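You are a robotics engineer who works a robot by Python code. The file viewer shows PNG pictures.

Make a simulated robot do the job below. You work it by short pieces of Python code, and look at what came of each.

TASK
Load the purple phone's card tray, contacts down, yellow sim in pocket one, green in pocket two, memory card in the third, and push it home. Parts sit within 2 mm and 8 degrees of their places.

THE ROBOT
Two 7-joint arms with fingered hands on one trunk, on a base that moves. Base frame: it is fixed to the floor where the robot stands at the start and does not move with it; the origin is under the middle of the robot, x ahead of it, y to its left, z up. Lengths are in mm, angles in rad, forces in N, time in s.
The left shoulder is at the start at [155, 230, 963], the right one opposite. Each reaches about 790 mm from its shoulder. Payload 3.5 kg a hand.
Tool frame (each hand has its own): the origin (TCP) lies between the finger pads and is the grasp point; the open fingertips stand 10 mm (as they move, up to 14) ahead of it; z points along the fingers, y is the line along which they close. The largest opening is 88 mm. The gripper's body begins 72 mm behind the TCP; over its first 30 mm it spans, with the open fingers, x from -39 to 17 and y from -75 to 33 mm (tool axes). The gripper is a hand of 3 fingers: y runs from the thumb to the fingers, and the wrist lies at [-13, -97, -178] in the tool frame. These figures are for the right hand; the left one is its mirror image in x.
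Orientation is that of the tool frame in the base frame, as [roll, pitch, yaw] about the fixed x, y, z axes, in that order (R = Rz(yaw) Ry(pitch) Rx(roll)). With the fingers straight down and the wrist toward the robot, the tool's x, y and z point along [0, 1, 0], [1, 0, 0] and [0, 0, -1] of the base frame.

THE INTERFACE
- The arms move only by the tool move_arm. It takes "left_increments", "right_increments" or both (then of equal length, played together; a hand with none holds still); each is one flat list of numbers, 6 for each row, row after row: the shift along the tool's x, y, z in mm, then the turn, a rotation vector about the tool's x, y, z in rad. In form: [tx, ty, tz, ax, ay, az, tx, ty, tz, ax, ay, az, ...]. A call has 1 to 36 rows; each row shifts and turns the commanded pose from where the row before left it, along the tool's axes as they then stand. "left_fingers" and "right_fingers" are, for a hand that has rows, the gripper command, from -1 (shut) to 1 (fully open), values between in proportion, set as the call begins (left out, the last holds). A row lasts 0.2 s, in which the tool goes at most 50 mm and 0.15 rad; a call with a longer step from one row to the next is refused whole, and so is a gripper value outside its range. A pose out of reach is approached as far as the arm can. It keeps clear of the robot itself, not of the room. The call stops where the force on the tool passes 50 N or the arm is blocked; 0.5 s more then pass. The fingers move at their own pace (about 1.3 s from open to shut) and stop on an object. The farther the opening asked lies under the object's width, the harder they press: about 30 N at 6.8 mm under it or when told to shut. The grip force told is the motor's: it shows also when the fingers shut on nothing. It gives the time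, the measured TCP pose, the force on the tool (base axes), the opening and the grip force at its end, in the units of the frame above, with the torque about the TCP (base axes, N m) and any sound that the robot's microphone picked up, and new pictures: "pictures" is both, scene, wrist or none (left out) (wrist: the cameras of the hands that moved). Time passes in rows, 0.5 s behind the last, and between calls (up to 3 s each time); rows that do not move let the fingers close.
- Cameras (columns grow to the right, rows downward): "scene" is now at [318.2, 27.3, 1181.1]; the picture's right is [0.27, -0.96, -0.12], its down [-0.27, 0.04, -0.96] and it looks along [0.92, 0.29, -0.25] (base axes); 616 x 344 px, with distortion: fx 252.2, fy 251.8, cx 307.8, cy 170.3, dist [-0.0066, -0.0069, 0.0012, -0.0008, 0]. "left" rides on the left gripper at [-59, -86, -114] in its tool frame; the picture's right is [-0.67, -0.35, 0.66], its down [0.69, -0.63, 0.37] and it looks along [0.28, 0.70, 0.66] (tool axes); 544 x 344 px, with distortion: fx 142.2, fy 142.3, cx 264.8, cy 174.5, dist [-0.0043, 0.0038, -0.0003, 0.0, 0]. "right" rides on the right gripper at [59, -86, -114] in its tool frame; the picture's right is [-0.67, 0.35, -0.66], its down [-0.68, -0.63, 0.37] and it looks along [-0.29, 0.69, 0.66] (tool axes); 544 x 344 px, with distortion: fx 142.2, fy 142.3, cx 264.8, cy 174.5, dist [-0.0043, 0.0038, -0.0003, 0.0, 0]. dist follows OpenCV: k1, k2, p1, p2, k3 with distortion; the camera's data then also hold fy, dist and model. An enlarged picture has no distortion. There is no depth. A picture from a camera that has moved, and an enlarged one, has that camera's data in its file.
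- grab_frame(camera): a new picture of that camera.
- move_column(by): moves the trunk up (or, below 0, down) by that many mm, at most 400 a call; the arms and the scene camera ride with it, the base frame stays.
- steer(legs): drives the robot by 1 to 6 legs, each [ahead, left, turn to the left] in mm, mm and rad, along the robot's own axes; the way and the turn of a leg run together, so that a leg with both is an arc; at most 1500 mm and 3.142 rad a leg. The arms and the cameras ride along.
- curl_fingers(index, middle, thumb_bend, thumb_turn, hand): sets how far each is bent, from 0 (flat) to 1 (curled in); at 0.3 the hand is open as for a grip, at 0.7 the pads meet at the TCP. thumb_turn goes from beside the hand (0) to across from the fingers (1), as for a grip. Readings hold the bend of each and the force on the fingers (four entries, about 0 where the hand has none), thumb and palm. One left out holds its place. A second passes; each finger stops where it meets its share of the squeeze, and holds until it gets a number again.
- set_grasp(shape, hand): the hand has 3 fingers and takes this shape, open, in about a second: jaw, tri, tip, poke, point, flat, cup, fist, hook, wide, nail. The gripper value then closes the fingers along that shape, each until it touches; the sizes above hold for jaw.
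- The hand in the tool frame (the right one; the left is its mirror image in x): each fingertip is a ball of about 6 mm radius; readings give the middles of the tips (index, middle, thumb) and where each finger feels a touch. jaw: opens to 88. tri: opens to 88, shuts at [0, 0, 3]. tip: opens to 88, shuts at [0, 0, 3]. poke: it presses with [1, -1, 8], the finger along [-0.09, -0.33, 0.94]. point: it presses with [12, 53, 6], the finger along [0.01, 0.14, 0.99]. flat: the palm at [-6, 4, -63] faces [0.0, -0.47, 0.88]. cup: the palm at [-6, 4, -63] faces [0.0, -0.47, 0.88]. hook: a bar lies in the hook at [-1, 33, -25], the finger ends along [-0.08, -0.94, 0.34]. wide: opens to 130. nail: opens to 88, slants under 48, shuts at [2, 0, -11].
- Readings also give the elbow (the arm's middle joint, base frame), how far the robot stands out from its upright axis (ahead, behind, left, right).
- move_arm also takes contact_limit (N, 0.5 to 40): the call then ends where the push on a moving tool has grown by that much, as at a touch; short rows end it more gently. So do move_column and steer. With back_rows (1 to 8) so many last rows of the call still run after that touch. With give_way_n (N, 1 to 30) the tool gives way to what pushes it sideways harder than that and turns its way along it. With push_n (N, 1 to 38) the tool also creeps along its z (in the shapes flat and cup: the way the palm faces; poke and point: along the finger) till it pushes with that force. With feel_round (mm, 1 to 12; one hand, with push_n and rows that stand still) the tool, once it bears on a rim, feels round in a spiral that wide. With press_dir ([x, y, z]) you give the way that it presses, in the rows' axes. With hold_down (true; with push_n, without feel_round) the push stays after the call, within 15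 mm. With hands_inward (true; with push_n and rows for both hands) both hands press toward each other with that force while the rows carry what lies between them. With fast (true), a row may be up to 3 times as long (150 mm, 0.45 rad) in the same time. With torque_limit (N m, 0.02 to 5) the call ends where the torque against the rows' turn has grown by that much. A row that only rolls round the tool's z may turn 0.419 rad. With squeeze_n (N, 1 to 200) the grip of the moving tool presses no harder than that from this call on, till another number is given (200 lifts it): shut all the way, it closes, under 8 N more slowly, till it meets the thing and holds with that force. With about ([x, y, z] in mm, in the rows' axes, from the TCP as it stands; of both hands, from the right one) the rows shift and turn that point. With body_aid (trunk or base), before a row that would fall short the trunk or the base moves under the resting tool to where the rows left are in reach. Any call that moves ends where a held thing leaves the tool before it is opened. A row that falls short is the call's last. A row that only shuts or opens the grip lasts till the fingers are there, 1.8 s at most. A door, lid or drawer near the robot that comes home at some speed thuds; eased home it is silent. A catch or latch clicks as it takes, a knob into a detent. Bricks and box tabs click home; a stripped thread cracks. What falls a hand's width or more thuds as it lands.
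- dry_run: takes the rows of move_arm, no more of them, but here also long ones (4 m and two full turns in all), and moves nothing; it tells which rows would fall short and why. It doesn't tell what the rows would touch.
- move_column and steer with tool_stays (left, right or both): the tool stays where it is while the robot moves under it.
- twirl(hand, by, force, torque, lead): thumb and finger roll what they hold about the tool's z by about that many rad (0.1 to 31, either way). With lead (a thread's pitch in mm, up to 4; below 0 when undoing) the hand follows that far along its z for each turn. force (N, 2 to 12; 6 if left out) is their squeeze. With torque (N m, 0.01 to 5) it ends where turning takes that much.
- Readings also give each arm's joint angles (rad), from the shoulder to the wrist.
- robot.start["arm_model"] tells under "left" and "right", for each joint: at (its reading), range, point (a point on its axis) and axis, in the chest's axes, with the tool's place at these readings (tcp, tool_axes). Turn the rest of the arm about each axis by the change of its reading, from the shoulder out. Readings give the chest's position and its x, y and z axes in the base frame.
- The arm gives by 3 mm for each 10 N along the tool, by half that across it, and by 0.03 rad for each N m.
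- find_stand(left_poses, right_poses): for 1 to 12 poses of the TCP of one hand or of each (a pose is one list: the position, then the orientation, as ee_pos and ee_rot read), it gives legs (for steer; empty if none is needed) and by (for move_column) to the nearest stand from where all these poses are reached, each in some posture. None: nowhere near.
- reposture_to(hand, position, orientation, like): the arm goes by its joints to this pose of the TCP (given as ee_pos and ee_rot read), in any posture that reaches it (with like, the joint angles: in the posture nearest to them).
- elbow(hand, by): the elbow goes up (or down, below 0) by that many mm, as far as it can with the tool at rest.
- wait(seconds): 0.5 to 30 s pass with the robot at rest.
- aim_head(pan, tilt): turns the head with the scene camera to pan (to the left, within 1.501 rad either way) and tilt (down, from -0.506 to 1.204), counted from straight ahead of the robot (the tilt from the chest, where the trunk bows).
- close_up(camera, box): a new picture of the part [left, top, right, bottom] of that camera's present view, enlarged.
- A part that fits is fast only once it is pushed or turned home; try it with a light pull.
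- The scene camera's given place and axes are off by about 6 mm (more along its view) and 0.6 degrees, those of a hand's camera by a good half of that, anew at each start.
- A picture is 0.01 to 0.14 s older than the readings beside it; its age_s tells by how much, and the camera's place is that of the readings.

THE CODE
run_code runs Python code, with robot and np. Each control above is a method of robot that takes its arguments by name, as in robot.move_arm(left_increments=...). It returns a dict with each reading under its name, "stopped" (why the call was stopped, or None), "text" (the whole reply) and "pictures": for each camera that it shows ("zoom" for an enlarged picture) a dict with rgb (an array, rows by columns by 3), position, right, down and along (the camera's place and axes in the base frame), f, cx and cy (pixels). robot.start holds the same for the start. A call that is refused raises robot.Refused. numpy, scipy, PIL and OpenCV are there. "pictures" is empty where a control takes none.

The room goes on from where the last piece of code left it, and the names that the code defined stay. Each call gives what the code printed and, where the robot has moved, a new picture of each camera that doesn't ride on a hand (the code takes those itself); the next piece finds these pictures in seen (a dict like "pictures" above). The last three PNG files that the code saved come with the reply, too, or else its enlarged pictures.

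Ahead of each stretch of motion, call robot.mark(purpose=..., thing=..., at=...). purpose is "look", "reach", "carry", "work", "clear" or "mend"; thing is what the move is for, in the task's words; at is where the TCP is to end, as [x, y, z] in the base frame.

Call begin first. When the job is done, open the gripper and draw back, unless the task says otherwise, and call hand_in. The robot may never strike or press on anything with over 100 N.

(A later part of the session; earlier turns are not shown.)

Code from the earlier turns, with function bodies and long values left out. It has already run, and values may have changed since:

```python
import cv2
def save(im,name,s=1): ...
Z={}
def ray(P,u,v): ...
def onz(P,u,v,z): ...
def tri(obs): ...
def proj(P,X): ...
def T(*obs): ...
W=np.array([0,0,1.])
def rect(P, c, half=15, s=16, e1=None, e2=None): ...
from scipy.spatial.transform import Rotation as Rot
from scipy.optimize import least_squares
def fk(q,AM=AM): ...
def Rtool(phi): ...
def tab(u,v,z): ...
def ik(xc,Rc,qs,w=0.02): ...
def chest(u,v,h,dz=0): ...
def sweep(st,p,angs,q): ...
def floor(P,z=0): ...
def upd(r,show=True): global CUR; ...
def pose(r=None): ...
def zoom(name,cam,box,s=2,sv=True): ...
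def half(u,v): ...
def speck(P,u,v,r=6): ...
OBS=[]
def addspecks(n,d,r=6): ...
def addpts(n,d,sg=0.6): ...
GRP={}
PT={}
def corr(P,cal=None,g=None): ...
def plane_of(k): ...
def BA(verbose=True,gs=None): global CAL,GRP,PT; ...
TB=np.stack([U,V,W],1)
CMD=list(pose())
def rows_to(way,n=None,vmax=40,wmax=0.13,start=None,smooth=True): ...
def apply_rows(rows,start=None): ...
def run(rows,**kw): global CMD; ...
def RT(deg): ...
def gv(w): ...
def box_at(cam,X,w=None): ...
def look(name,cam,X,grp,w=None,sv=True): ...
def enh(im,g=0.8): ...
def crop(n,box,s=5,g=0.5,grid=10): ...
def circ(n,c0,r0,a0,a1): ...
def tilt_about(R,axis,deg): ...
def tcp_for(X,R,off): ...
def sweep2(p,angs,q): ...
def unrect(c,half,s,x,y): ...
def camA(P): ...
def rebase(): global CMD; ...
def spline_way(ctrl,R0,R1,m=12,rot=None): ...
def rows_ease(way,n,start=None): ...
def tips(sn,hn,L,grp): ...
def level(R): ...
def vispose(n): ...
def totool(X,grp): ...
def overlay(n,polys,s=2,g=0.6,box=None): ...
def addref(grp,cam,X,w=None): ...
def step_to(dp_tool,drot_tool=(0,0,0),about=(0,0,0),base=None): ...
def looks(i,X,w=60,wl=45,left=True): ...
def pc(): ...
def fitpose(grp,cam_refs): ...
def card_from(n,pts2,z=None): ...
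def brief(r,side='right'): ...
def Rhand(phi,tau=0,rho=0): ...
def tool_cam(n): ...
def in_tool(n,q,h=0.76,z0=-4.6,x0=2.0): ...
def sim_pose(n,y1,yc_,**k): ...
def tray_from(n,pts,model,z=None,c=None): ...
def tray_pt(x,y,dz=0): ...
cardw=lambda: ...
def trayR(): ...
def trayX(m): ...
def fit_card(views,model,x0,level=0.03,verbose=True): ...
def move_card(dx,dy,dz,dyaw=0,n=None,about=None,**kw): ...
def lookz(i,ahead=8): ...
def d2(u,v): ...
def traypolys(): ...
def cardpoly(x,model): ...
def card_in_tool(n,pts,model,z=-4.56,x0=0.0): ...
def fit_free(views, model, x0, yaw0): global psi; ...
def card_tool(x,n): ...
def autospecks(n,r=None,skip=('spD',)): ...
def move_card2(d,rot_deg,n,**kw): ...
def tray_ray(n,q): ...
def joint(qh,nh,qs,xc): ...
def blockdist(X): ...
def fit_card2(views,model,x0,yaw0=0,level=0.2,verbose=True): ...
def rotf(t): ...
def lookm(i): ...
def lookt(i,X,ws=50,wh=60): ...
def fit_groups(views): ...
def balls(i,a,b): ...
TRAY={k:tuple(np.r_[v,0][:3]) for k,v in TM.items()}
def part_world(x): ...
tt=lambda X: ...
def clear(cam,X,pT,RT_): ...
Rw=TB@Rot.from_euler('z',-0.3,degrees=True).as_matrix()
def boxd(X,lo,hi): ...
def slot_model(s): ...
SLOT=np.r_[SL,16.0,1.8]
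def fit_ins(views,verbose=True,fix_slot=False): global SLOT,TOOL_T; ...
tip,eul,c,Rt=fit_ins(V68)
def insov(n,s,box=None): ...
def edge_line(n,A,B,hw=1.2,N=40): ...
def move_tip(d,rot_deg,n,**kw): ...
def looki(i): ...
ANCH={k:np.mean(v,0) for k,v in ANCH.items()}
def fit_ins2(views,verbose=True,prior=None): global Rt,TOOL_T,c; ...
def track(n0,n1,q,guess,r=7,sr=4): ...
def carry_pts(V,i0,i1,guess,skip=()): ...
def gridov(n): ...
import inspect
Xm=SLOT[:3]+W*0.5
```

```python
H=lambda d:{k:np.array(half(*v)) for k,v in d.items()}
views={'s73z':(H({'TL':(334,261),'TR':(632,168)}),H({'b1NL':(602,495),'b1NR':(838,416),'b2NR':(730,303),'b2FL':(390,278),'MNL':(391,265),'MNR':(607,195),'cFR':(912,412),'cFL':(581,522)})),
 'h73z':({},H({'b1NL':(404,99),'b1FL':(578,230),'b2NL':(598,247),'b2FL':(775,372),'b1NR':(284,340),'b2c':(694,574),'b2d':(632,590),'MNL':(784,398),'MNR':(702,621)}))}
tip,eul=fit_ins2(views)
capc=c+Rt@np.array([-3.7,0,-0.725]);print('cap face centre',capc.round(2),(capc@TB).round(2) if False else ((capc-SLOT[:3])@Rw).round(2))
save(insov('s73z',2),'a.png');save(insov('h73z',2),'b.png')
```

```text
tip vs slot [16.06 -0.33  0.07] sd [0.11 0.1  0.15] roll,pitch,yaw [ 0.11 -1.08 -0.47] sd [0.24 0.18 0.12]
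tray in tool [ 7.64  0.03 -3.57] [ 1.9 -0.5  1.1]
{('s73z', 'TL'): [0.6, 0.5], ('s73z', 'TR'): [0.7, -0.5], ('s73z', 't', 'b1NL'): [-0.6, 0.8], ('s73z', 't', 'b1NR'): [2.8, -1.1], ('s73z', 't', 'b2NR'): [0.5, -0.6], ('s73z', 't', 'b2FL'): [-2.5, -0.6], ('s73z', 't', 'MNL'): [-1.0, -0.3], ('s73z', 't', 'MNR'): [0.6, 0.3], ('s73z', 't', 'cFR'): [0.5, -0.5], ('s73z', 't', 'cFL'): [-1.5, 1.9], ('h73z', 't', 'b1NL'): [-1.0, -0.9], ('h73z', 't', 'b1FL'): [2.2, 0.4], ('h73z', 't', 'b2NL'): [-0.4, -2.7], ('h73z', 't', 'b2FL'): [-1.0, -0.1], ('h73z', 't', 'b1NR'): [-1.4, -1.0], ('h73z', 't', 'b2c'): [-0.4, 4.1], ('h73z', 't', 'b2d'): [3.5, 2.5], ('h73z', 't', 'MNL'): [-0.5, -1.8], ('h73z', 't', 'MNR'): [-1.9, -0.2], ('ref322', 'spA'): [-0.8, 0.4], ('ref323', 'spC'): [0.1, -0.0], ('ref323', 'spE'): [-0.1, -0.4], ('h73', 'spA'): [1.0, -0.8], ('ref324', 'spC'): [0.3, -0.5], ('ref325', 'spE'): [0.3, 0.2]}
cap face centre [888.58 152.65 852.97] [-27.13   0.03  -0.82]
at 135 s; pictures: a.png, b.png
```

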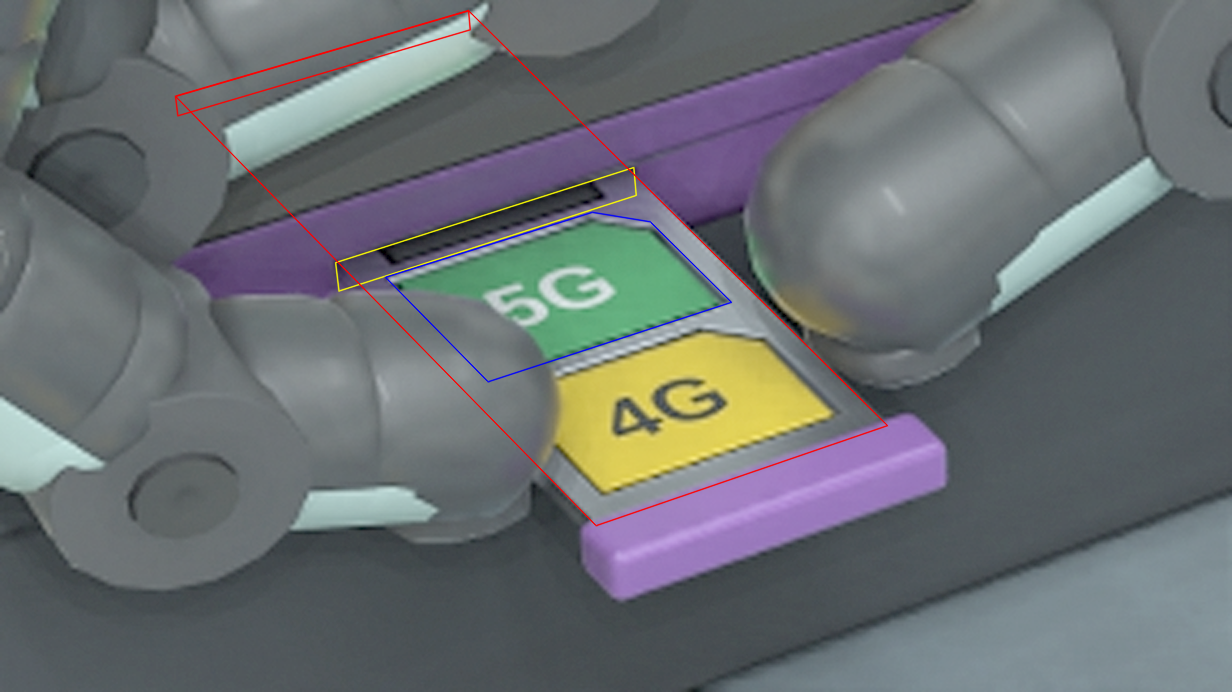

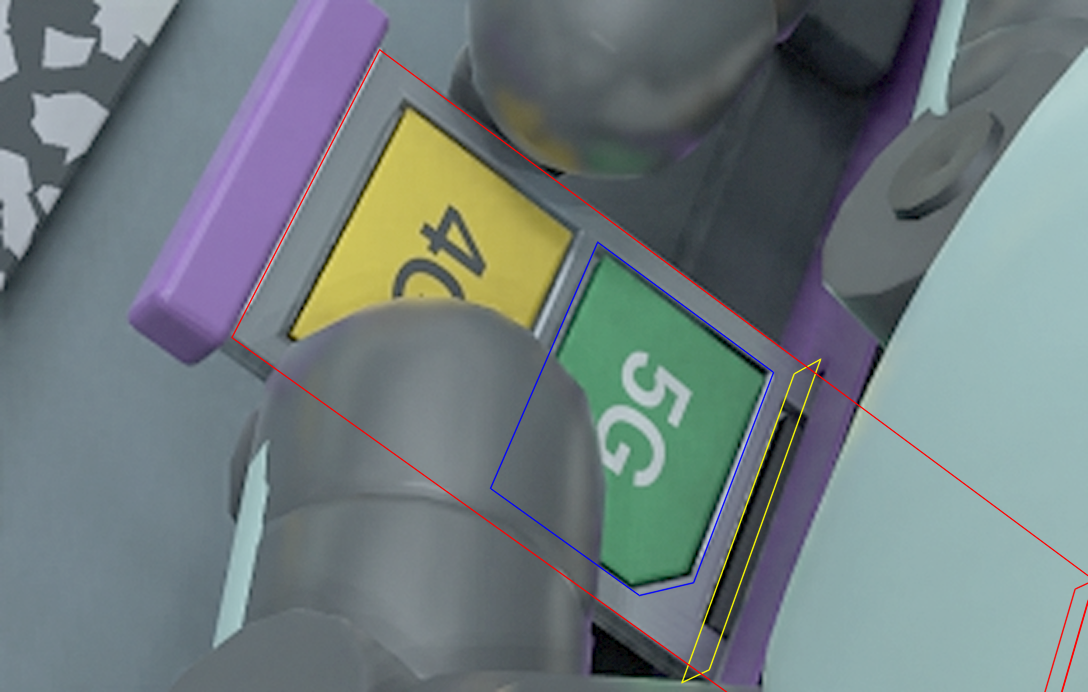

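```python
rebase();p,R=pose()
BALL=np.array([1,-1,8.])-6*np.array([-0.09,-0.33,0.94])
Rp=CMD[1].copy()
ball0=SLOT[:3]+Rw@np.array([-43.,0,-0.3])
pt=ball0-Rp@BALL
print('from',p.round(1),'to',pt.round(1),((pt-p)@Rw).round(1))
p0=CMD[0]
way=spline_way([p0,p0-Rw[:,0]*12+W*2,pt],Rp,Rp,m=8)
rows=[0.]*6+rows_ease(way,5)
robot.mark(purpose='clear',thing='card tray',at=[float(a) for a in pt])
r=run(rows,right_fingers=gv(28))
print(r['stopped'],r['right_ee_pos'],r['right_width'],r['right_finger forces'],r['right_wrist_force'])
look('s75','scene',SLOT[:3]-Rw[:,0]*20,'S75',w=60,sv=False)
save(enh(cv2.resize(Z['s75']['rgb'],None,fx=2,fy=2,interpolation=cv2.INTER_CUBIC),0.55),'a.png')
```

```text
from [898.9 155.5 849.1] to [875.5 147.5 855.6] [-24.7  -0.7   6.5]
rows 5 max step 7.5 0.0
t 137.1 stopped None
ee_pos [875.9, 146.9, 855.5]; ee_rot [-3.121, -0.147, -2.872]; wrist_force [0.1, -0.3, 0.1]; width 27.3; grip_force 0.0; finger forces [0.0, 0.1, 0.0, 0.1, 0.0, 0.0]; fingertips [[1.1, 19.9, -9.8], [-6.4, -3.2, -39.9], [0.6, -21.6, -11.2]]; bend [0.68, 0.93, 0.5, 1.0]; joint angles [1.81, 1.108, -1.059, 1.395, -1.525, 1.857, 1.604]
meas-cmd (tab) [ 0.21 -0.7  -0.11] rot mrad [-1.1 -2.  -1.9] TCP tab [ 879.34 -124.67  855.5 ]
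None [875.9, 146.9, 855.5] 27.3 [0.0, 0.1, 0.0, 0.1, 0.0, 0.0] [0.1, -0.3, 0.1]
at 137 s; pictures: scene, a.png
```

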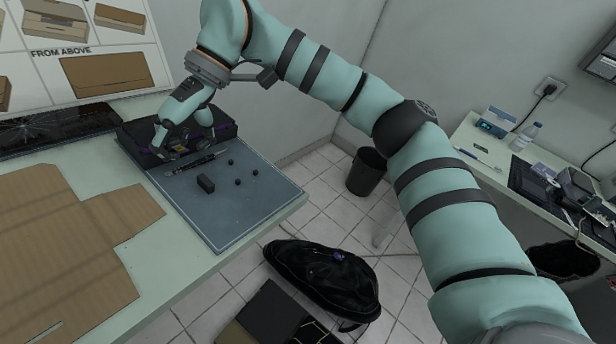

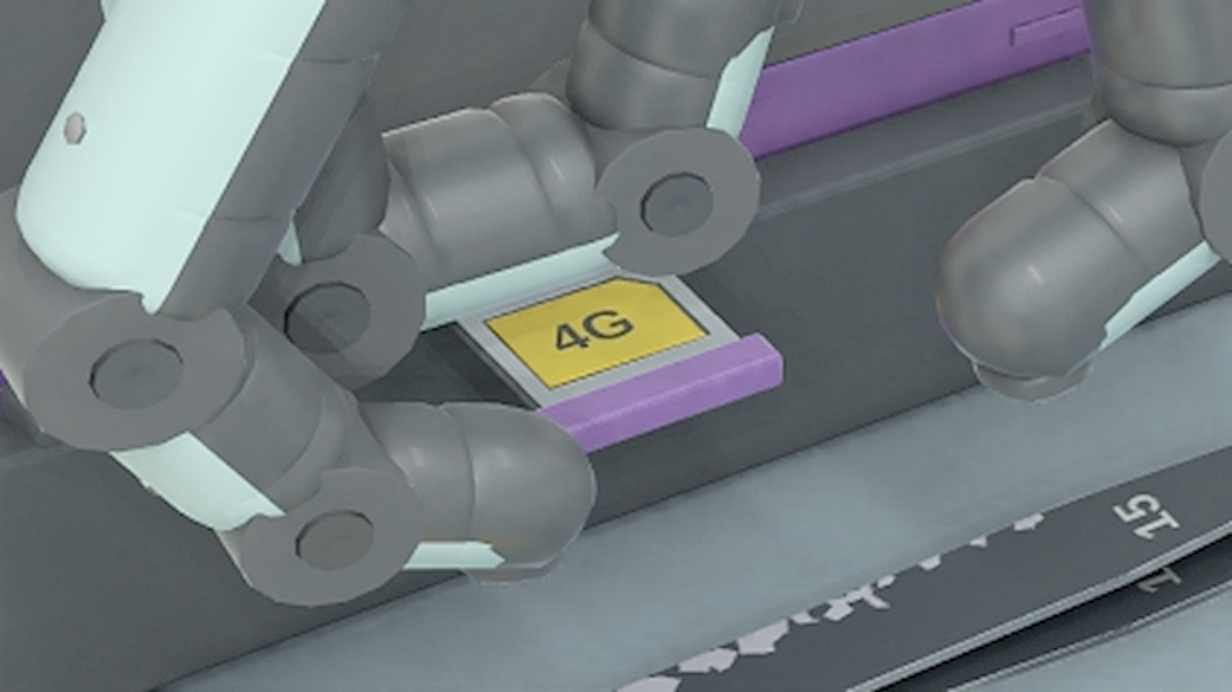

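```python
robot.mark(purpose='reach',thing='card tray',at=[float(a) for a in pt])
r=robot.set_grasp(shape='poke',hand='right');upd(r);rebase()
for k in ('stopped','right_ee_pos','right_ee_rot','right_fingertips','right_bend','right_finger forces','right_wrist_force','right_width'): print(k,r[k])
p,R=pose();tips=np.array(r['right_fingertips'])
print('tips vs slot',[((p+R@t-SLOT[:3])@Rw).round(1) for t in tips])
Xc=SLOT[:3]-Rw[:,0]*26
look('s76','scene',Xc,'S76',w=50,sv=False);look('h76','right',Xc,'R76',w=50,sv=False);look('l76','left',Xc,'L76',w=35,sv=False)
for n,f in (('s76','a.png'),('h76','b.png'),('l76','c.png')):
    save(enh(cv2.resize(Z[n]['rgb'],None,fx=2,fy=2,interpolation=cv2.INTER_CUBIC),0.55),f)
```

```text
t 138.7 stopped None
ee_pos [875.9, 146.7, 855.6]; ee_rot [-3.121, -0.147, -2.872]; wrist_force [1.7, 0.1, 0.3]; width 0.0; grip_force 0.0; finger forces [0.0, 0.1, 0.0, 0.1, 0.0, 0.0]; fingertips [[1.2, 2.4, 3.3], [-6.9, -3.4, -38.8], [11.2, 1.9, -31.5]]; bend [0.7, 0.92, 1.0, 0.9]; joint angles [1.81, 1.108, -1.059, 1.395, -1.525, 1.857, 1.604]
stopped None
right_ee_pos [875.9, 146.7, 855.6]
right_ee_rot [-3.121, -0.147, -2.872]
right_fingertips [[1.2, 2.4, 3.3], [-6.9, -3.4, -38.8], [11.2, 1.9, -31.5]]
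right_bend [0.7, 0.92, 1.0, 0.9]
right_finger forces [0.0, 0.1, 0.0, 0.1, 0.0, 0.0]
right_wrist_force [1.7, 0.1, 0.3]
right_width 0.0
tips vs slot [array([-42.6,   0.5,  -1.3]), array([-28.6,  -4.9,  39.2]), array([-47.4,   0.9,  34.6])]
at 139 s; pictures: scene, a.png, b.png, c.png
```

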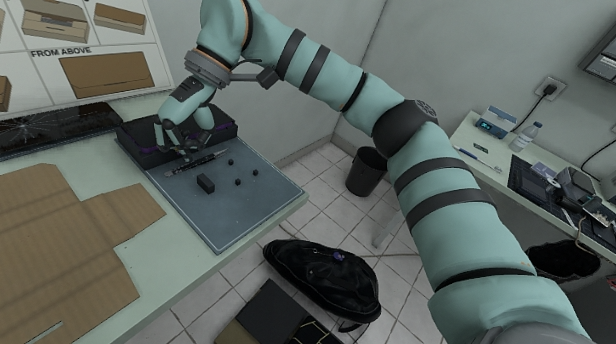

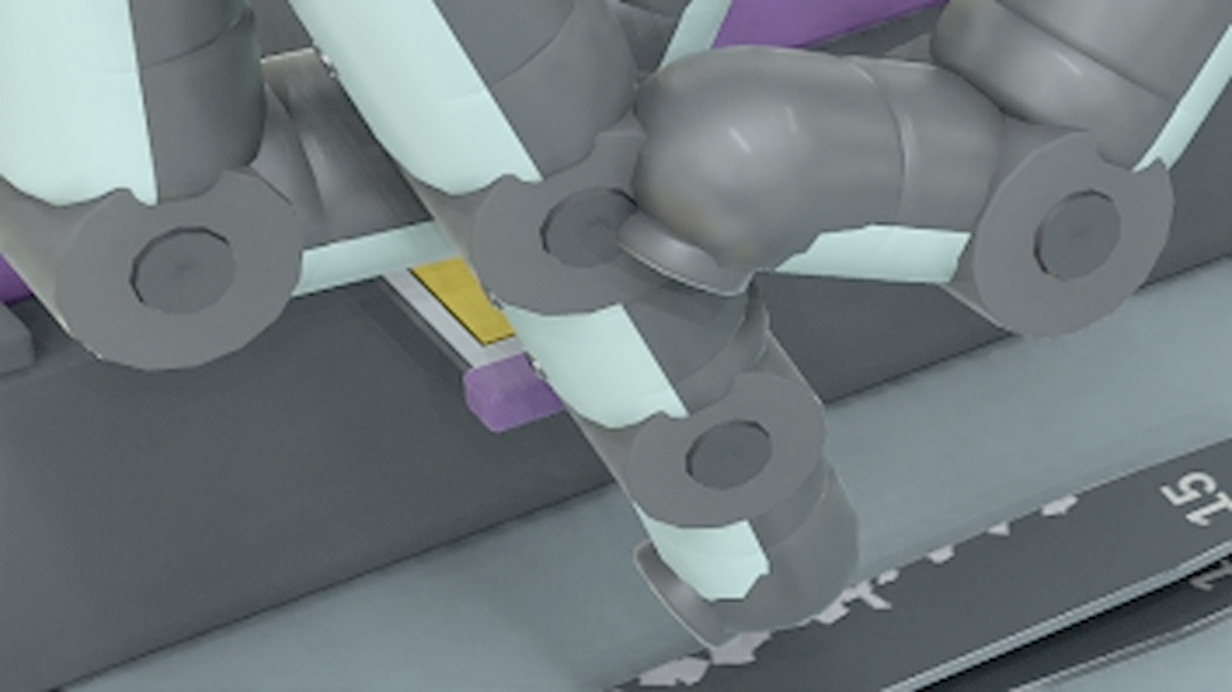

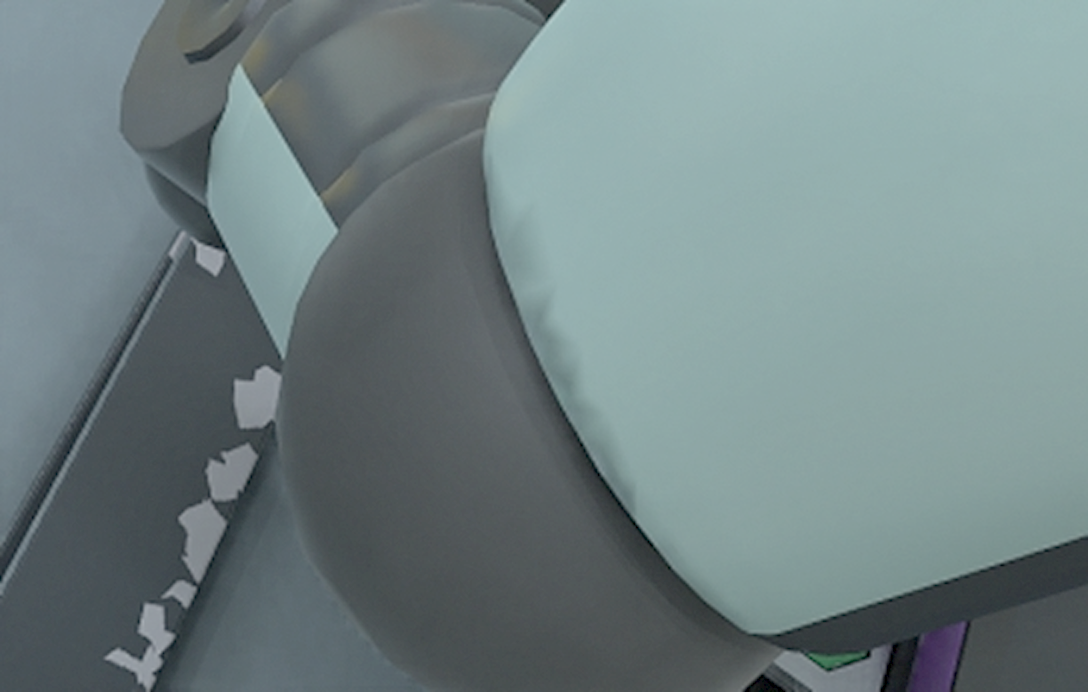

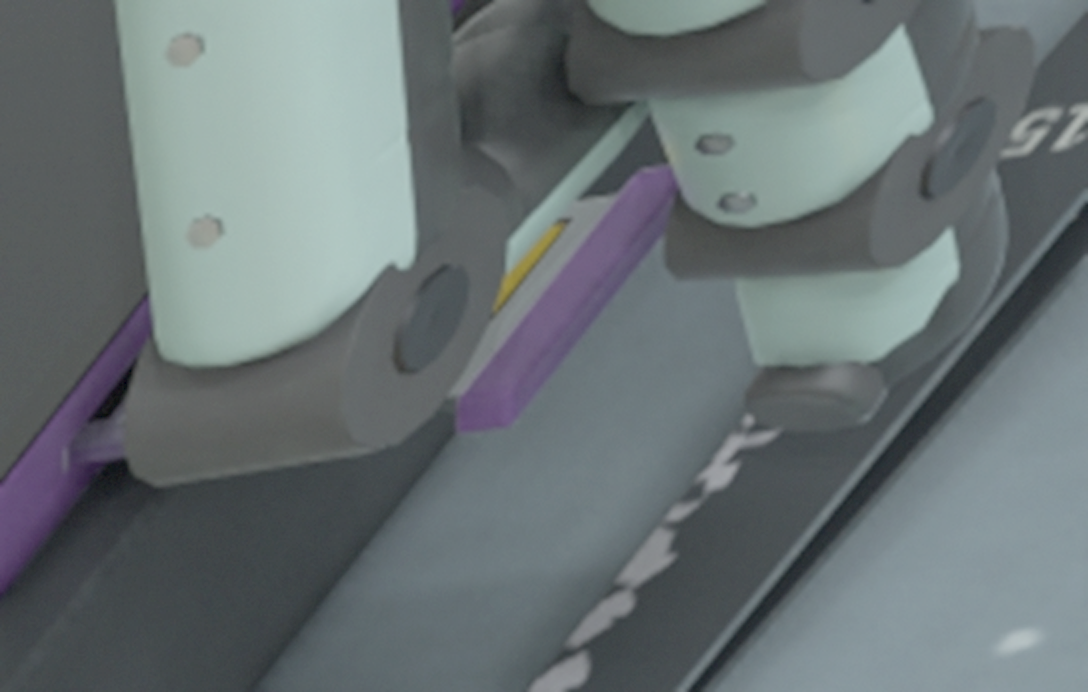

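```python
print(list(PT.keys()));print(list(ANCH.keys()))
for k in ('spA','spC'): addref('S76','scene',PT[k],w=50);addref('L76','left',PT[k],w=50)
print([o for o in OBS if Z[o[0]]['grp'] in ('S76','L76')])
print({g:np.round(GRP[g],4) for g in GRP if g[1:] in ('71','72','73','76')})
```

```text
['bFL', 'bFR', 'bNL', 'bNR', 'crL', 'crR', 'gFL', 'gNL', 'gNR', 'hole', 'm1', 'm2', 'm3', 'm4', 'slTL', 'slTR', 'spA', 'spB', 'spC', 'spD', 'spE', 'spF', 'spG', 'tipL', 'tipU', 'trFL', 'trFR', 'y1', 'y2', 'y3', 'cFL', 'cFR', 'cNL', 'cNR', 'k1FL', 'k1NL', 'k1NR', 'k1c', 'k2FL', 'k2NL', 'k2NR', 'k2c', 'kMFL', 'kMFR', 'kMNL', 'kMNR', 'ya1', 'ya3', 'yac', 'yad', 'yb1', 'yb3', 'ybc', 'ybd', 'ctn', 'tb1', 'tb2', 'yc3', 'ycc', 'ycd', 'gc', 'gd', 'm5']
[('scene', 'spA'), ('scene', 'spC'), ('scene', 'spE'), ('left', 'spA'), ('left', 'spC'), ('left', 'spF'), ('right', 'spA'), ('right', 'spC'), ('right', 'spE')]
ref333 [('spA', 0.7, 0.6)]
ref334 [('spA', 2.6, -8.8), ('spB', 2.9, -9.0)]
ref335 [('spC', 0.9, 1.2), ('spE', 1.1, 1.2)]
ref336 []
[('ref333', 'spA', np.float64(310.7177670424047), np.float64(174.0955448201825), 0.25), ('ref334', 'spA', np.float64(290.08702582084794), np.float64(152.64158962915738), 0.25), ('ref334', 'spB', np.float64(471.7526241134752), np.float64(220.7631205673759), 0.25), ('ref335', 'spC', np.float64(308.2692254012561), np.float64(175.24605722260992), 0.25), ('ref335', 'spE', np.float64(557.2201112601202), np.float64(36.10202155664829), 0.25)]
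{'L71': array([ 0.2531,  0.1245, -1.096 ,  0.0014,  0.    , -0.0007]), 'R71': array([-0.0734,  0.9516,  0.4298,  0.0009,  0.0006, -0.0008]), 'S71': array([ 0.0642, -0.2967, -0.3656,  0.0004, -0.0009,  0.0001]), 'R72': array([ 0.0589,  0.0744,  0.768 , -0.    ,  0.0005, -0.0004]), 'S72': array([ 0.2996, -0.2181, -0.2922, -0.    , -0.0002,  0.0002]), 'R73': array([-0.0176, -0.0944,  0.1964,  0.0041,  0.002 , -0.0046]), 'S73': array([ 0.6951,  0.3653, -0.7347, -0.0005, -0.0004, -0.0017])}
at 139 s; pictures: 858_zoom.png, 860_zoom.png, 862_zoom.png
```

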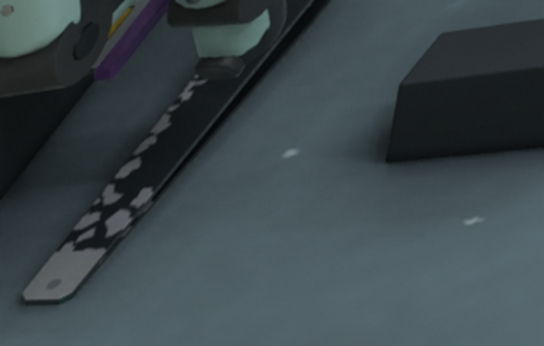

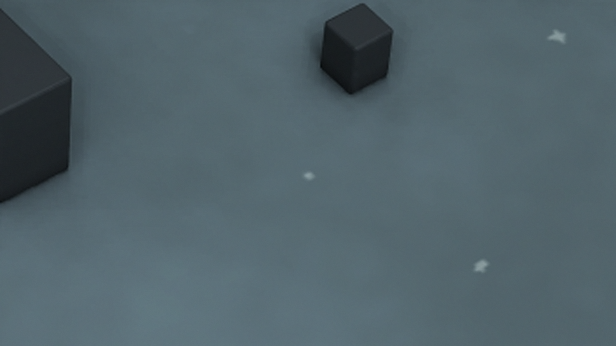

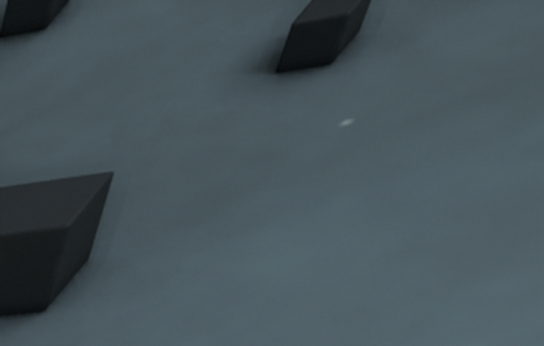

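```python
OBS.append(('ref336','spC',346.5,122.5,0.25))
def fitgrp(g):
    ref=[o_ for o_ in OBS if Z[o_[0]]['grp']==g and (Z[o_[0]]['cam'],o_[1]) in ANCH]
    def f(x):
        res=[]
        for o_ in ref: res+=list((proj(corr(Z[o_[0]],None,x),ANCH[Z[o_[0]]['cam'],o_[1]])-o_[2:4])/0.35)
        return np.r_[res,x/np.array([1,1,1,.002,.002,.002])]
    s=least_squares(f,np.zeros(6));GRP[g]=s.x;print(g,s.x.round(4),s.fun[:-6].round(1))
fitgrp('S76');fitgrp('L76')
p,R=pose();ballk=p+R@np.array(CUR['right_fingertips'][0])
def circ(n,X,r):
    Q=corr(Z[n]);d=X-Q['position'];d/=np.linalg.norm(d);a=np.cross(d,W);a/=np.linalg.norm(a);b=np.cross(d,a)
    return [X+r*(np.cos(t)*a+np.sin(t)*b) for t in np.linspace(0,2*np.pi,40,endpoint=False)]
P_=lambda ks_:[c+Rt@np.array(TRAY[k],float) for k in ks_]
S=slot_model(SLOT)
for n,f in (('s76','a.png'),('l76','b.png')):
    save(overlay(n,[(circ(n,ballk,6),(255,0,0)),(P_(['cNL','cFL','cFR','cNR']),(255,255,0)),(P_(['cNL','cbNL','cbNR','cNR']),(255,255,0)),([S[k] for k in ('TL','TR','BR','BL')],(0,255,255))],2.5,0.5),f)
```

```text
S76 [ 0.3426 -0.0463 -0.3602 -0.0001 -0.0003 -0.0001] [ 0.2 -0.  -0.1  0.2 -0.1 -0.2]
L76 [ 0.4145 -0.3339 -1.2146  0.0007  0.0012  0.001 ] [ 0.5  0.3 -0.4 -0.3]
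at 139 s; pictures: a.png, b.png
```

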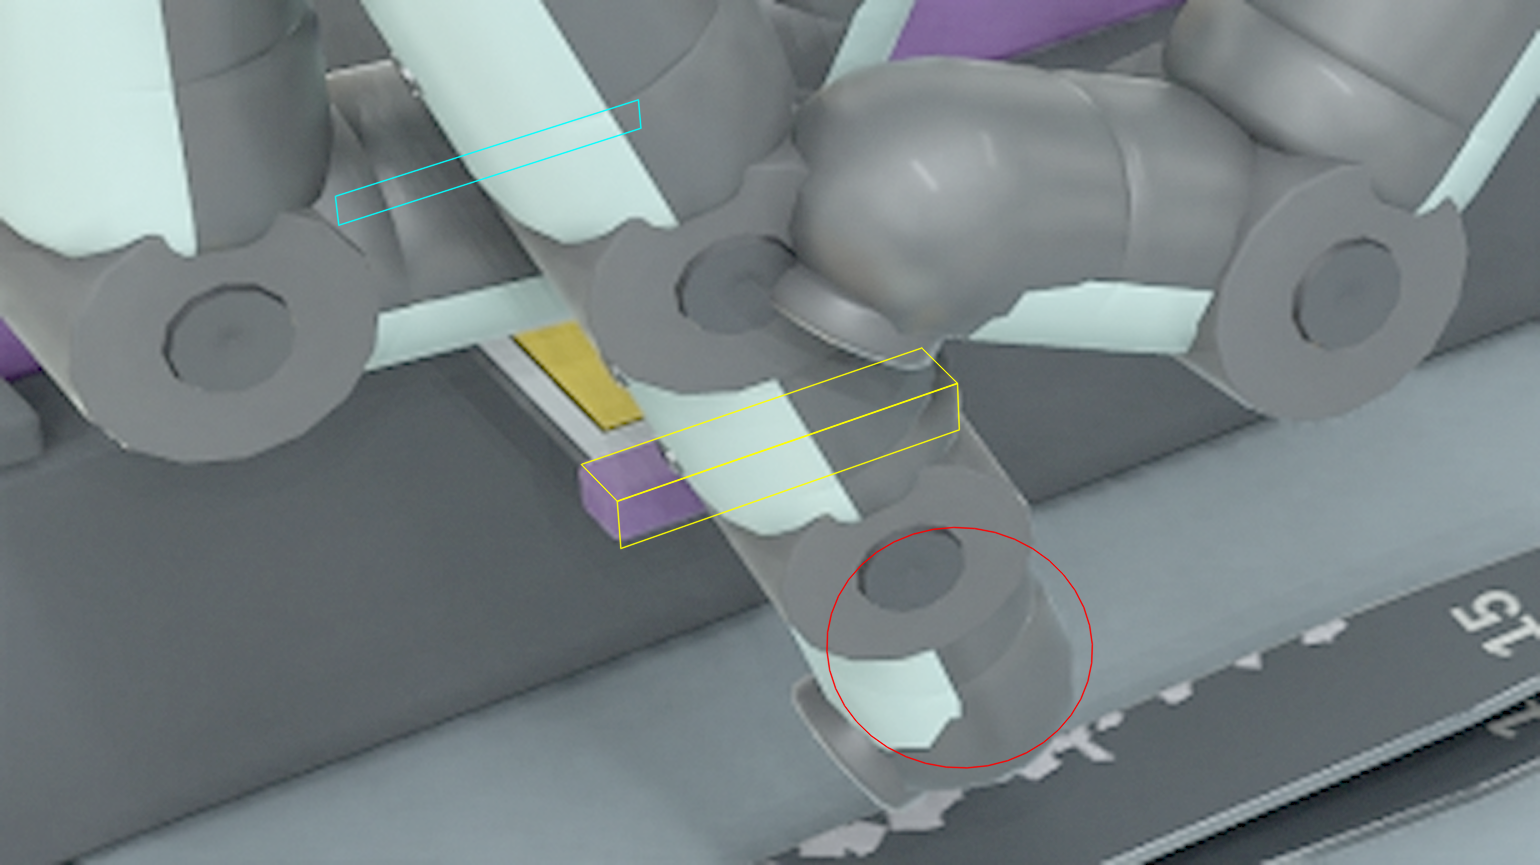

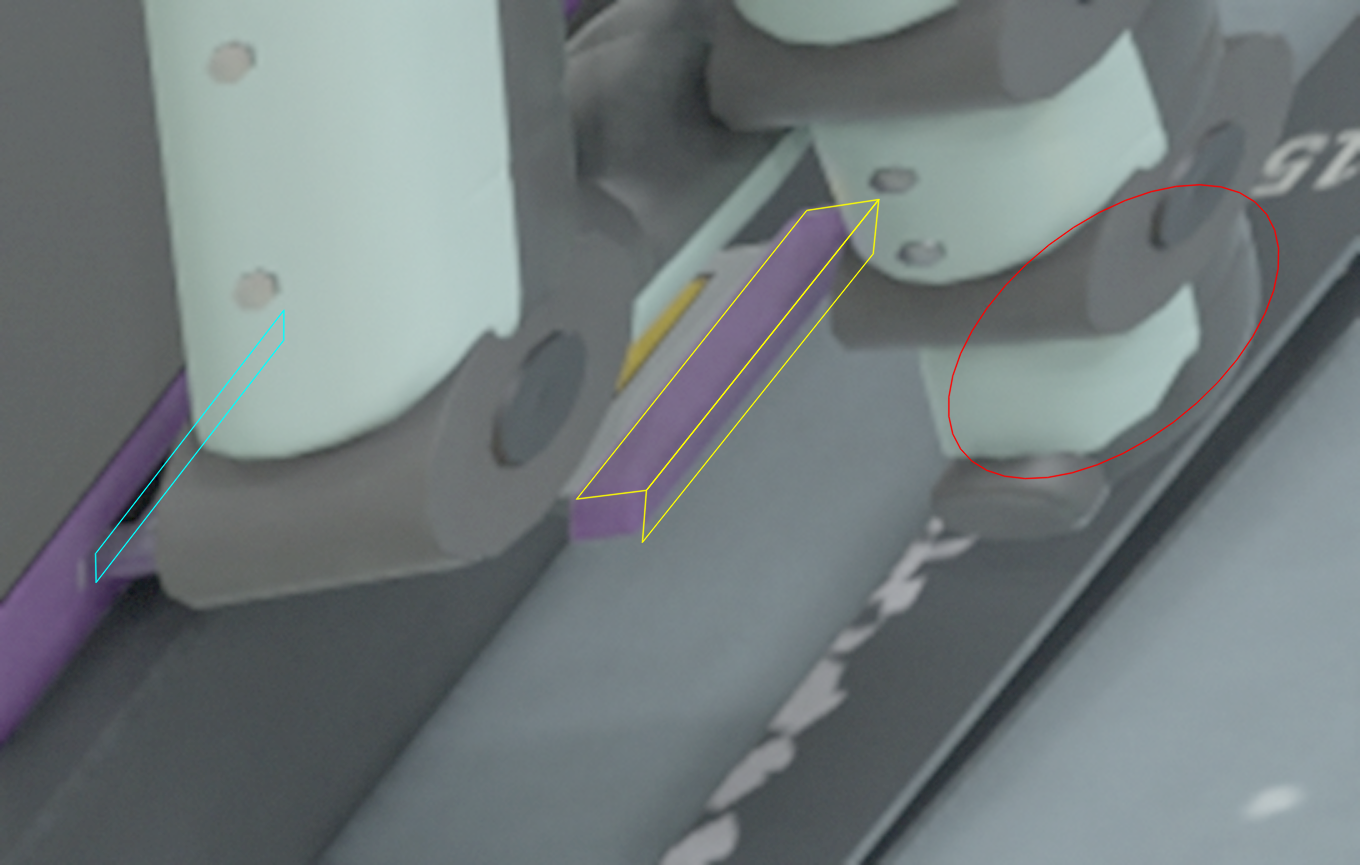

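```python
def fitball(sil,X0,r=None):
    def f(x):
        res=[]
        for n,(s,pts) in sil.items():
            Q=corr(Z[n])
            for u,v in pts:
                o,d=ray(Q,(u+.5)/s-.5,(v+.5)/s-.5);w=x[:3]-o
                res.append(np.linalg.norm(w-(w@d)*d)-(x[3] if r is None else r))
        return np.r_[np.array(res)/0.1,(x[:3]-X0)/3,(x[3]-6)/1]
    s=least_squares(f,np.r_[X0,6]);cov=np.linalg.inv(s.jac.T@s.jac)
    print('ball vs slot',((s.x[:3]-SLOT[:3])@Rw).round(2),'r',s.x[3].round(2),'sd',np.sqrt(np.diag(Rw.T@cov[:3,:3]@Rw)).round(2),'res',(s.fun[:-4]*.1).round(2),'vs kin',((s.x[:3]-X0)@Rw).round(2))
    return s.x[:3]
sil={'s76':(2.5,[(1072,660),(1072,700),(1058,735),(1030,765),(985,787),(950,789)]),'l76':(2.5,[(1258,285),(1252,325),(1228,375),(1190,415),(1150,445),(1112,482)])}
for r_ in (None,6,5.8): b=fitball(sil,ballk,r_)
# same check on the nail pictures, where the whole ball shows
GRP['L73']=GRP['L76']
p73=np.array([898.9,155.5,849.1]);R73=Rot.from_euler('xyz',[-3.122,-0.149,-2.87]).as_matrix()
sil2={'s73z':(2,[(470,298),(515,322),(545,355),(557,400),(550,445),(530,478)]),'h73z':(2,[(275,362),(320,325),(380,303),(440,302),(500,320),(560,372),(600,440)]),'l74m':(2,[(740,258),(785,249),(820,265),(838,300),(833,345),(805,390)])}
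sil3={'s73z':(2,[(775,145),(750,200),(750,260),(775,305),(815,337),(860,349)]),'h73z':(2,[(468,40),(478,95),(515,142),(565,170),(625,177),(690,160),(745,110)]),'l74m':(2,[(842,50),(840,90),(860,120),(900,137),(950,132)])}
fitball({'s73z':sil2['s73z'],'l74m':sil2['l74m']},p73+R73@np.array([2,11.8,-10.3]));fitball(sil3,p73+R73@np.array([1.8,-12,-12.5]))
```

```text
ball vs slot [-42.4    0.84  -3.02] r 5.63 sd [0.19 0.13 0.19] res [-0.14 -0.04  0.05  0.14  0.26  0.2   0.15  0.05 -0.01 -0.28 -0.51  0.13] vs kin [ 0.21  0.34 -1.7 ]
ball vs slot [-42.06   0.97  -2.78] r 6.0 sd [0.1  0.11 0.14] res [-0.25 -0.05  0.11  0.2   0.28  0.14  0.11  0.07  0.04 -0.25 -0.52  0.03] vs kin [ 0.55  0.47 -1.45]
ball vs slot [-42.24   0.9   -2.91] r 6.0 sd [0.1  0.11 0.14] res [-0.19 -0.04  0.08  0.17  0.27  0.17  0.13  0.06  0.01 -0.27 -0.52  0.08] vs kin [ 0.37  0.4  -1.58]
ball vs slot [-15.99  11.95   4.29] r 5.86 sd [0.13 0.14 0.12] res [ 0.03  0.08  0.14 -0.   -0.09 -0.12 -0.15  0.03 -0.07 -0.02  0.13  0.05] vs kin [ 0.56  0.26 -1.27]
ball vs slot [-21.   -25.08  12.6 ] r 20.23 sd [0.13 0.28 0.07] res [-1.87 -0.07  1.04  1.1   0.48 -0.76  0.91 -0.73 -1.7  -1.74 -0.81  0.98  3.44 -1.23  0.01  0.58  0.61 -0.1 ] vs kin [ -4.33 -13.01   4.43]
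at 139 s; pictures: none, as the robot has not moved
```

```python
rebase()
bv=np.array([-42.2,0.9,-2.8])           # ball by vision, in slot axes
p0,R0=CMD[0].copy(),CMD[1].copy()
T=lambda b_:p0+Rw@(np.array(b_)-bv)
pts=[(-41.0,0.7,-2.0),(-38.8,0.3,-0.9),(-36.6,0.05,-0.35),(-34.8,0,-0.2),(-33.4,0,-0.15)]
xs=list(np.arange(-32.0,-13.9,1.5))+[-12.9,-12.0,-11.2,-10.5,-9.8,-9.2]
pts+=[(x,0,-0.15+1.35*(x+33.4)/24.2) for x in xs]
rows=[];q=p0
for b_ in pts:
    rows+=list(R0.T@(T(b_)-q))+[0,0,0];q=T(b_)
rows=[float(a) for a in rows];print(len(rows)//6,q.round(1))
d=robot.dry_run(right_increments=rows);print(d['text'][:300])
robot.mark(purpose='work',thing='card tray',at=[float(a) for a in q])
r=run(rows,contact_limit=4)
print(r['text'][:200]);print({k:r[k] for k in r if 'sound' in k or 'touch' in k})
p,R=pose();ballk=p+R@np.array(r['right_fingertips'][0]);print('ball (kin + offset)',((ballk-SLOT[:3])@Rw+[.4,.4,-1.5]).round(1))
Xc=SLOT[:3]-Rw[:,0]*10
look('s77','scene',Xc,'S77',w=50,sv=False);look('h77','right',Xc,'R77',w=60,sv=False);look('l77','left',Xc,'L77',w=35,sv=False)
for n,f in (('s77','a.png'),('h77','b.png'),('l77','c.png')):
    save(enh(cv2.resize(Z[n]['rgb'],None,fx=2,fy=2,interpolation=cv2.INTER_CUBIC),0.55),f)
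```

```text
24 [907.7 155.6 859.6]
every row is in reach
right fingertips at the last pose, as now bent (base frame): [[906.0, 158.0, 856.0], [920.0, 157.0, 896.0], [901.0, 156.0, 891.0]]
t 142.1 stopped stopped in row 14 (right hand): the force on the tool changed by as much as was asked; the commanded pose now lies on the row's line, as far along as the tool got
ee_pos [895.4, 152.6, 859.0]; ee_rot [-3.121, -0.147, -2.872]; wrist_force [0.1, -0.2, -0.8]; width 0.0; grip_force 0.1; finger forces [1.1, 0.0, 0.0, 0.0, 0.1, 0.1]; fingertips [[2.2, 0.3, 1.9], [-6.3, -3.4, -40.2], [5.6, -2.7, -34.2]]; touch [[-2.5, 1.3, 2.6], None, None]; bend [0.72, 0.93, 1.0, 1.0]; joint angles [1.857, 1.051, -1.094, 1.267, -1.546, 1.906, 1.531]
["stopped in row 14 (right hand): the force on the tool changed by as much as was asked; the commanded pose now lies on the row's line, as far along as the tool got"]
meas-cmd (tab) [-12.62   0.8   -0.6 ] rot mrad [0. 0. 0.] TCP tab [ 899.65 -125.13  859.  ]
t: 142.1
left_ee_pos: [654.9, 526.2, 1072.9]
left_ee_rot: [-3.14, 0.002, 1.667]
left_wrist_force: [-0.2, 0.3, 0.1]
left_wrist_torque: [0.01, -0.02, 0.03]
left_width: 87.5
left_grip_force: 0.0
left_sha
{'right_touch': [[-2.5, 1.3, 2.6], None, None]}
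ball (kin + offset) [-22.7  -1.3   2.1]
at 142 s; pictures: scene, a.png, b.png, c.png
```

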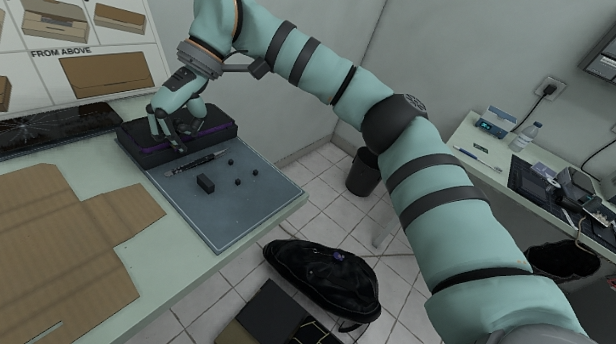

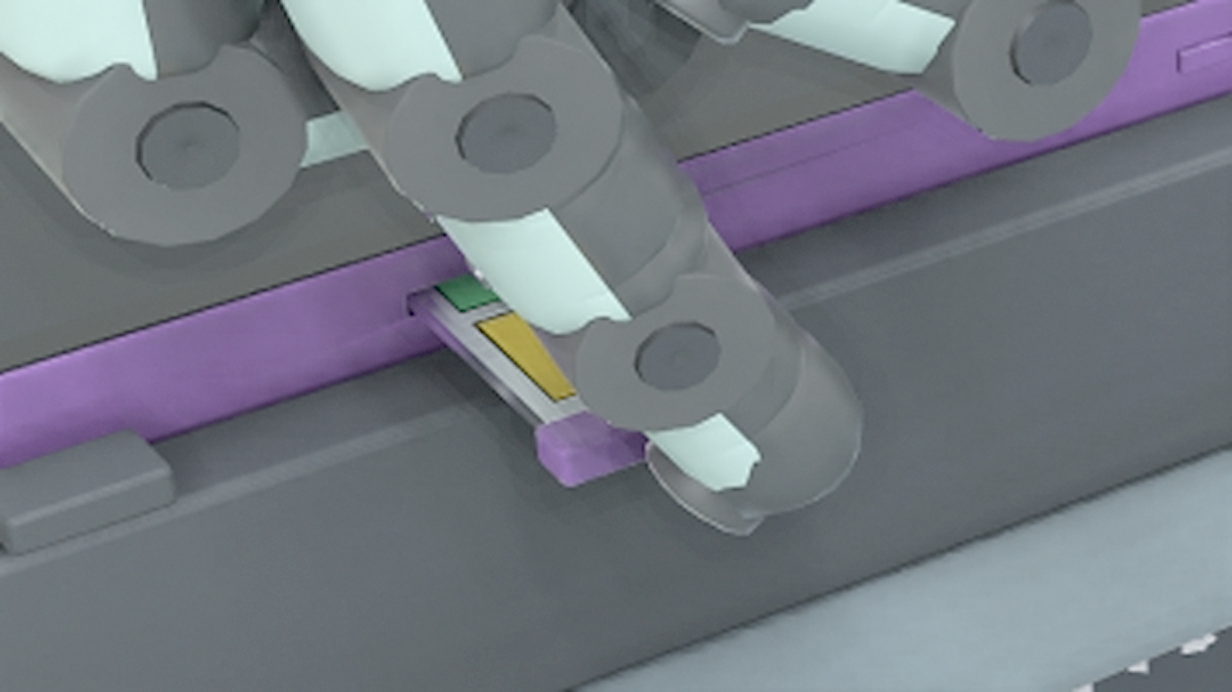

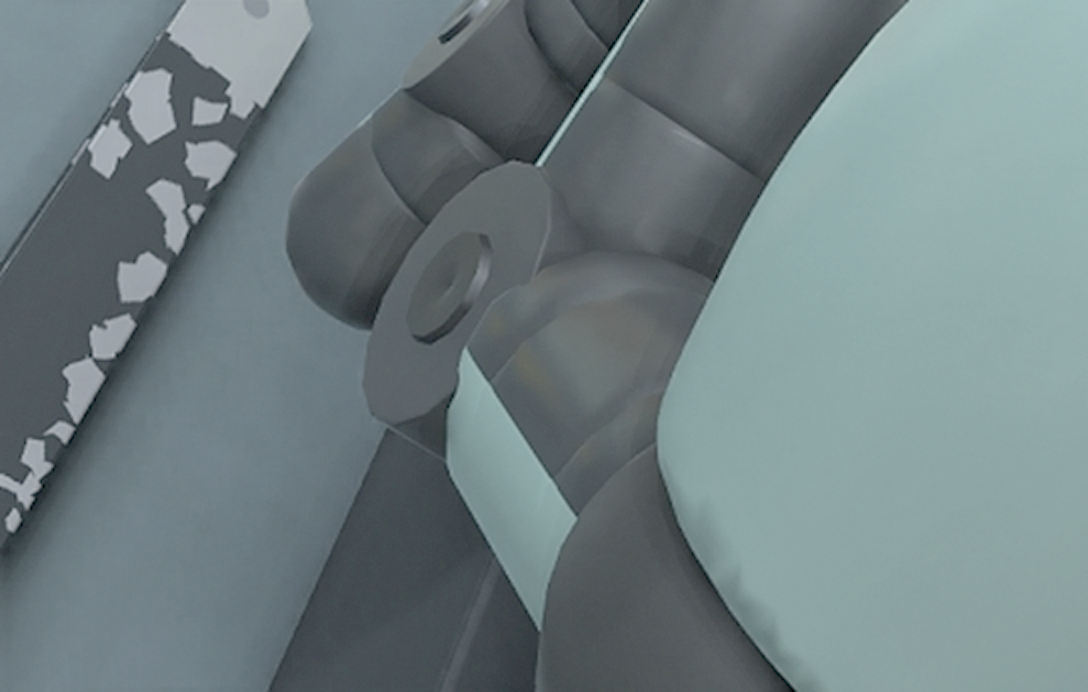

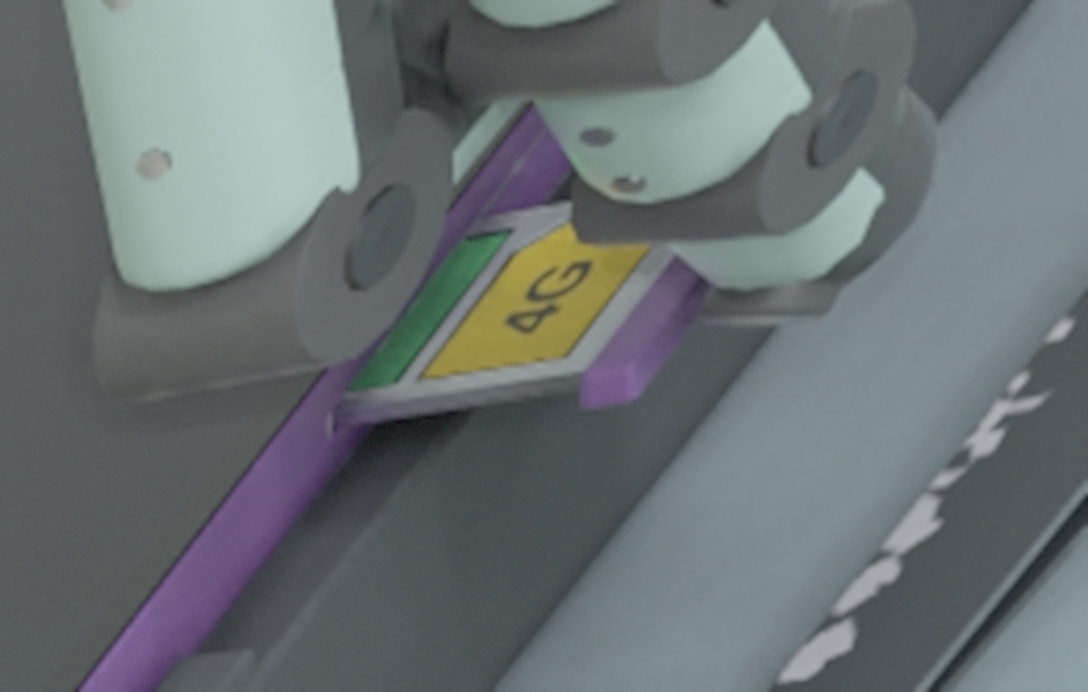

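```python
for k in ('spA','spC'): addref('S77','scene',PT[k],w=50)
n1=addref('L77','left',PT['spA'],w=50);n2=addref('L77','left',PT['spC'],w=50)
if not [o for o in OBS if o[0]==n2]:
    im=Z[n2]['rgb'].astype(float).sum(2);sub=im[100:150,320:375];w_=np.clip(sub-np.median(sub)-0.4*(sub.max()-np.median(sub)),0,None);yy,xx=np.mgrid[100:150,320:375]
    OBS.append((n2,'spC',(w_*xx).sum()/w_.sum(),(w_*yy).sum()/w_.sum(),0.25));print(OBS[-1])
fitgrp('S77');fitgrp('L77')
views={'s77':(H({'TL':(407,294)}),H({'b1NL':(553,405),'b1FL':(471,323),'b2NL':(463,313),'cFL':(535,425),'cbNL':(568,489)})),
 'l77':({},H({'b1NL':(570,359),'b1FL':(416,381),'b2NL':(400,383),'b2NR':(514,228),'b1c':(510,254),'cFL':(583,373),'cbNL':(638,403)}))}
TOOL_T=((c+Rw[:,0]*8-pose()[0])@pose()[1],pose()[1].T@Rt)
tip,eul=fit_ins2(views)
print('cap top edge',((c+Rt@np.array([-3.7,0,0.85])-SLOT[:3])@Rw).round(2))
sil={'s77':(2,[(845,372),(861,410),(857,455),(832,488),(795,508),(765,515)]),'l77':(2,[(925,108),(937,145),(928,185),(900,228),(865,265),(838,286)])}
b=fitball(sil,ballk,5.9)
P_=lambda ks_:[c+Rt@np.array(TRAY[k],float) for k in ks_]
for n,f in (('s77','a.png'),('l77','b.png')):
    save(overlay(n,[(circ(n,b,5.9),(255,0,0)),(P_(['cNL','cFL','cFR','cNR']),(255,255,0)),(P_(['cNL','cbNL','cbNR','cNR']),(255,255,0)),([S[k] for k in ('TL','TR','BR','BL')],(0,255,255))],2.5,0.5),f)
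```

```text
ref340 [('spA', 0.4, 0.2)]
ref341 [('spC', 0.5, 1.2), ('spE', 0.9, 1.1)]
ref342 [('spA', 2.5, -8.3), ('spB', 3.0, -8.5)]
ref343 [('spC', 6.6, -10.4)]
S77 [ 0.38   -0.1477 -0.3545 -0.0002 -0.      0.0003] [ 0.1  0.   0.   0.  -0.1 -0.1]
L77 [ 0.2388 -0.1198 -0.9606  0.0013  0.0004  0.0001] [ 0.3 -0.  -0.2  0. ]
tip vs slot [24.74 -0.03 -0.38] sd [0.13 0.18 0.29] roll,pitch,yaw [ 1.38 -0.05  0.77] sd [0.65 0.39 0.23]
tray in tool [-6.49  1.74  4.03] [2.8 1.  2.5]
{('s77', 'TL'): [0.5, 0.2], ('s77', 't', 'b1NL'): [0.9, -1.2], ('s77', 't', 'b1FL'): [-1.3, -1.1], ('s77', 't', 'b2NL'): [-0.9, 0.5], ('s77', 't', 'cFL'): [1.0, -0.3], ('s77', 't', 'cbNL'): [0.5, 1.1], ('l77', 't', 'b1NL'): [-0.5, -0.2], ('l77', 't', 'b1FL'): [-2.5, 1.1], ('l77', 't', 'b2NL'): [-0.9, 1.1], ('l77', 't', 'b2NR'): [2.5, 1.0], ('l77', 't', 'b1c'): [1.7, -1.2], ('l77', 't', 'cFL'): [0.9, -0.9], ('l77', 't', 'cbNL'): [-0.3, 0.7], ('ref340', 'spA'): [-0.5, 0.2], ('ref341', 'spC'): [0.0, 0.1], ('ref341', 'spE'): [0.1, -0.3], ('ref342', 'spA'): [-0.1, -0.3], ('ref343', 'spC'): [-0.1, 0.0]}
cap top edge [-18.45  -0.64   1.08]
ball vs slot [-22.58  -2.04   2.48] r 6.0 sd [0.1  0.11 0.12] res [-0.09 -0.04  0.07  0.05  0.06  0.22  0.08  0.05 -0.   -0.19 -0.16 -0.07] vs kin [ 0.49 -0.33 -1.17]
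at 142 s; pictures: a.png, b.png
```

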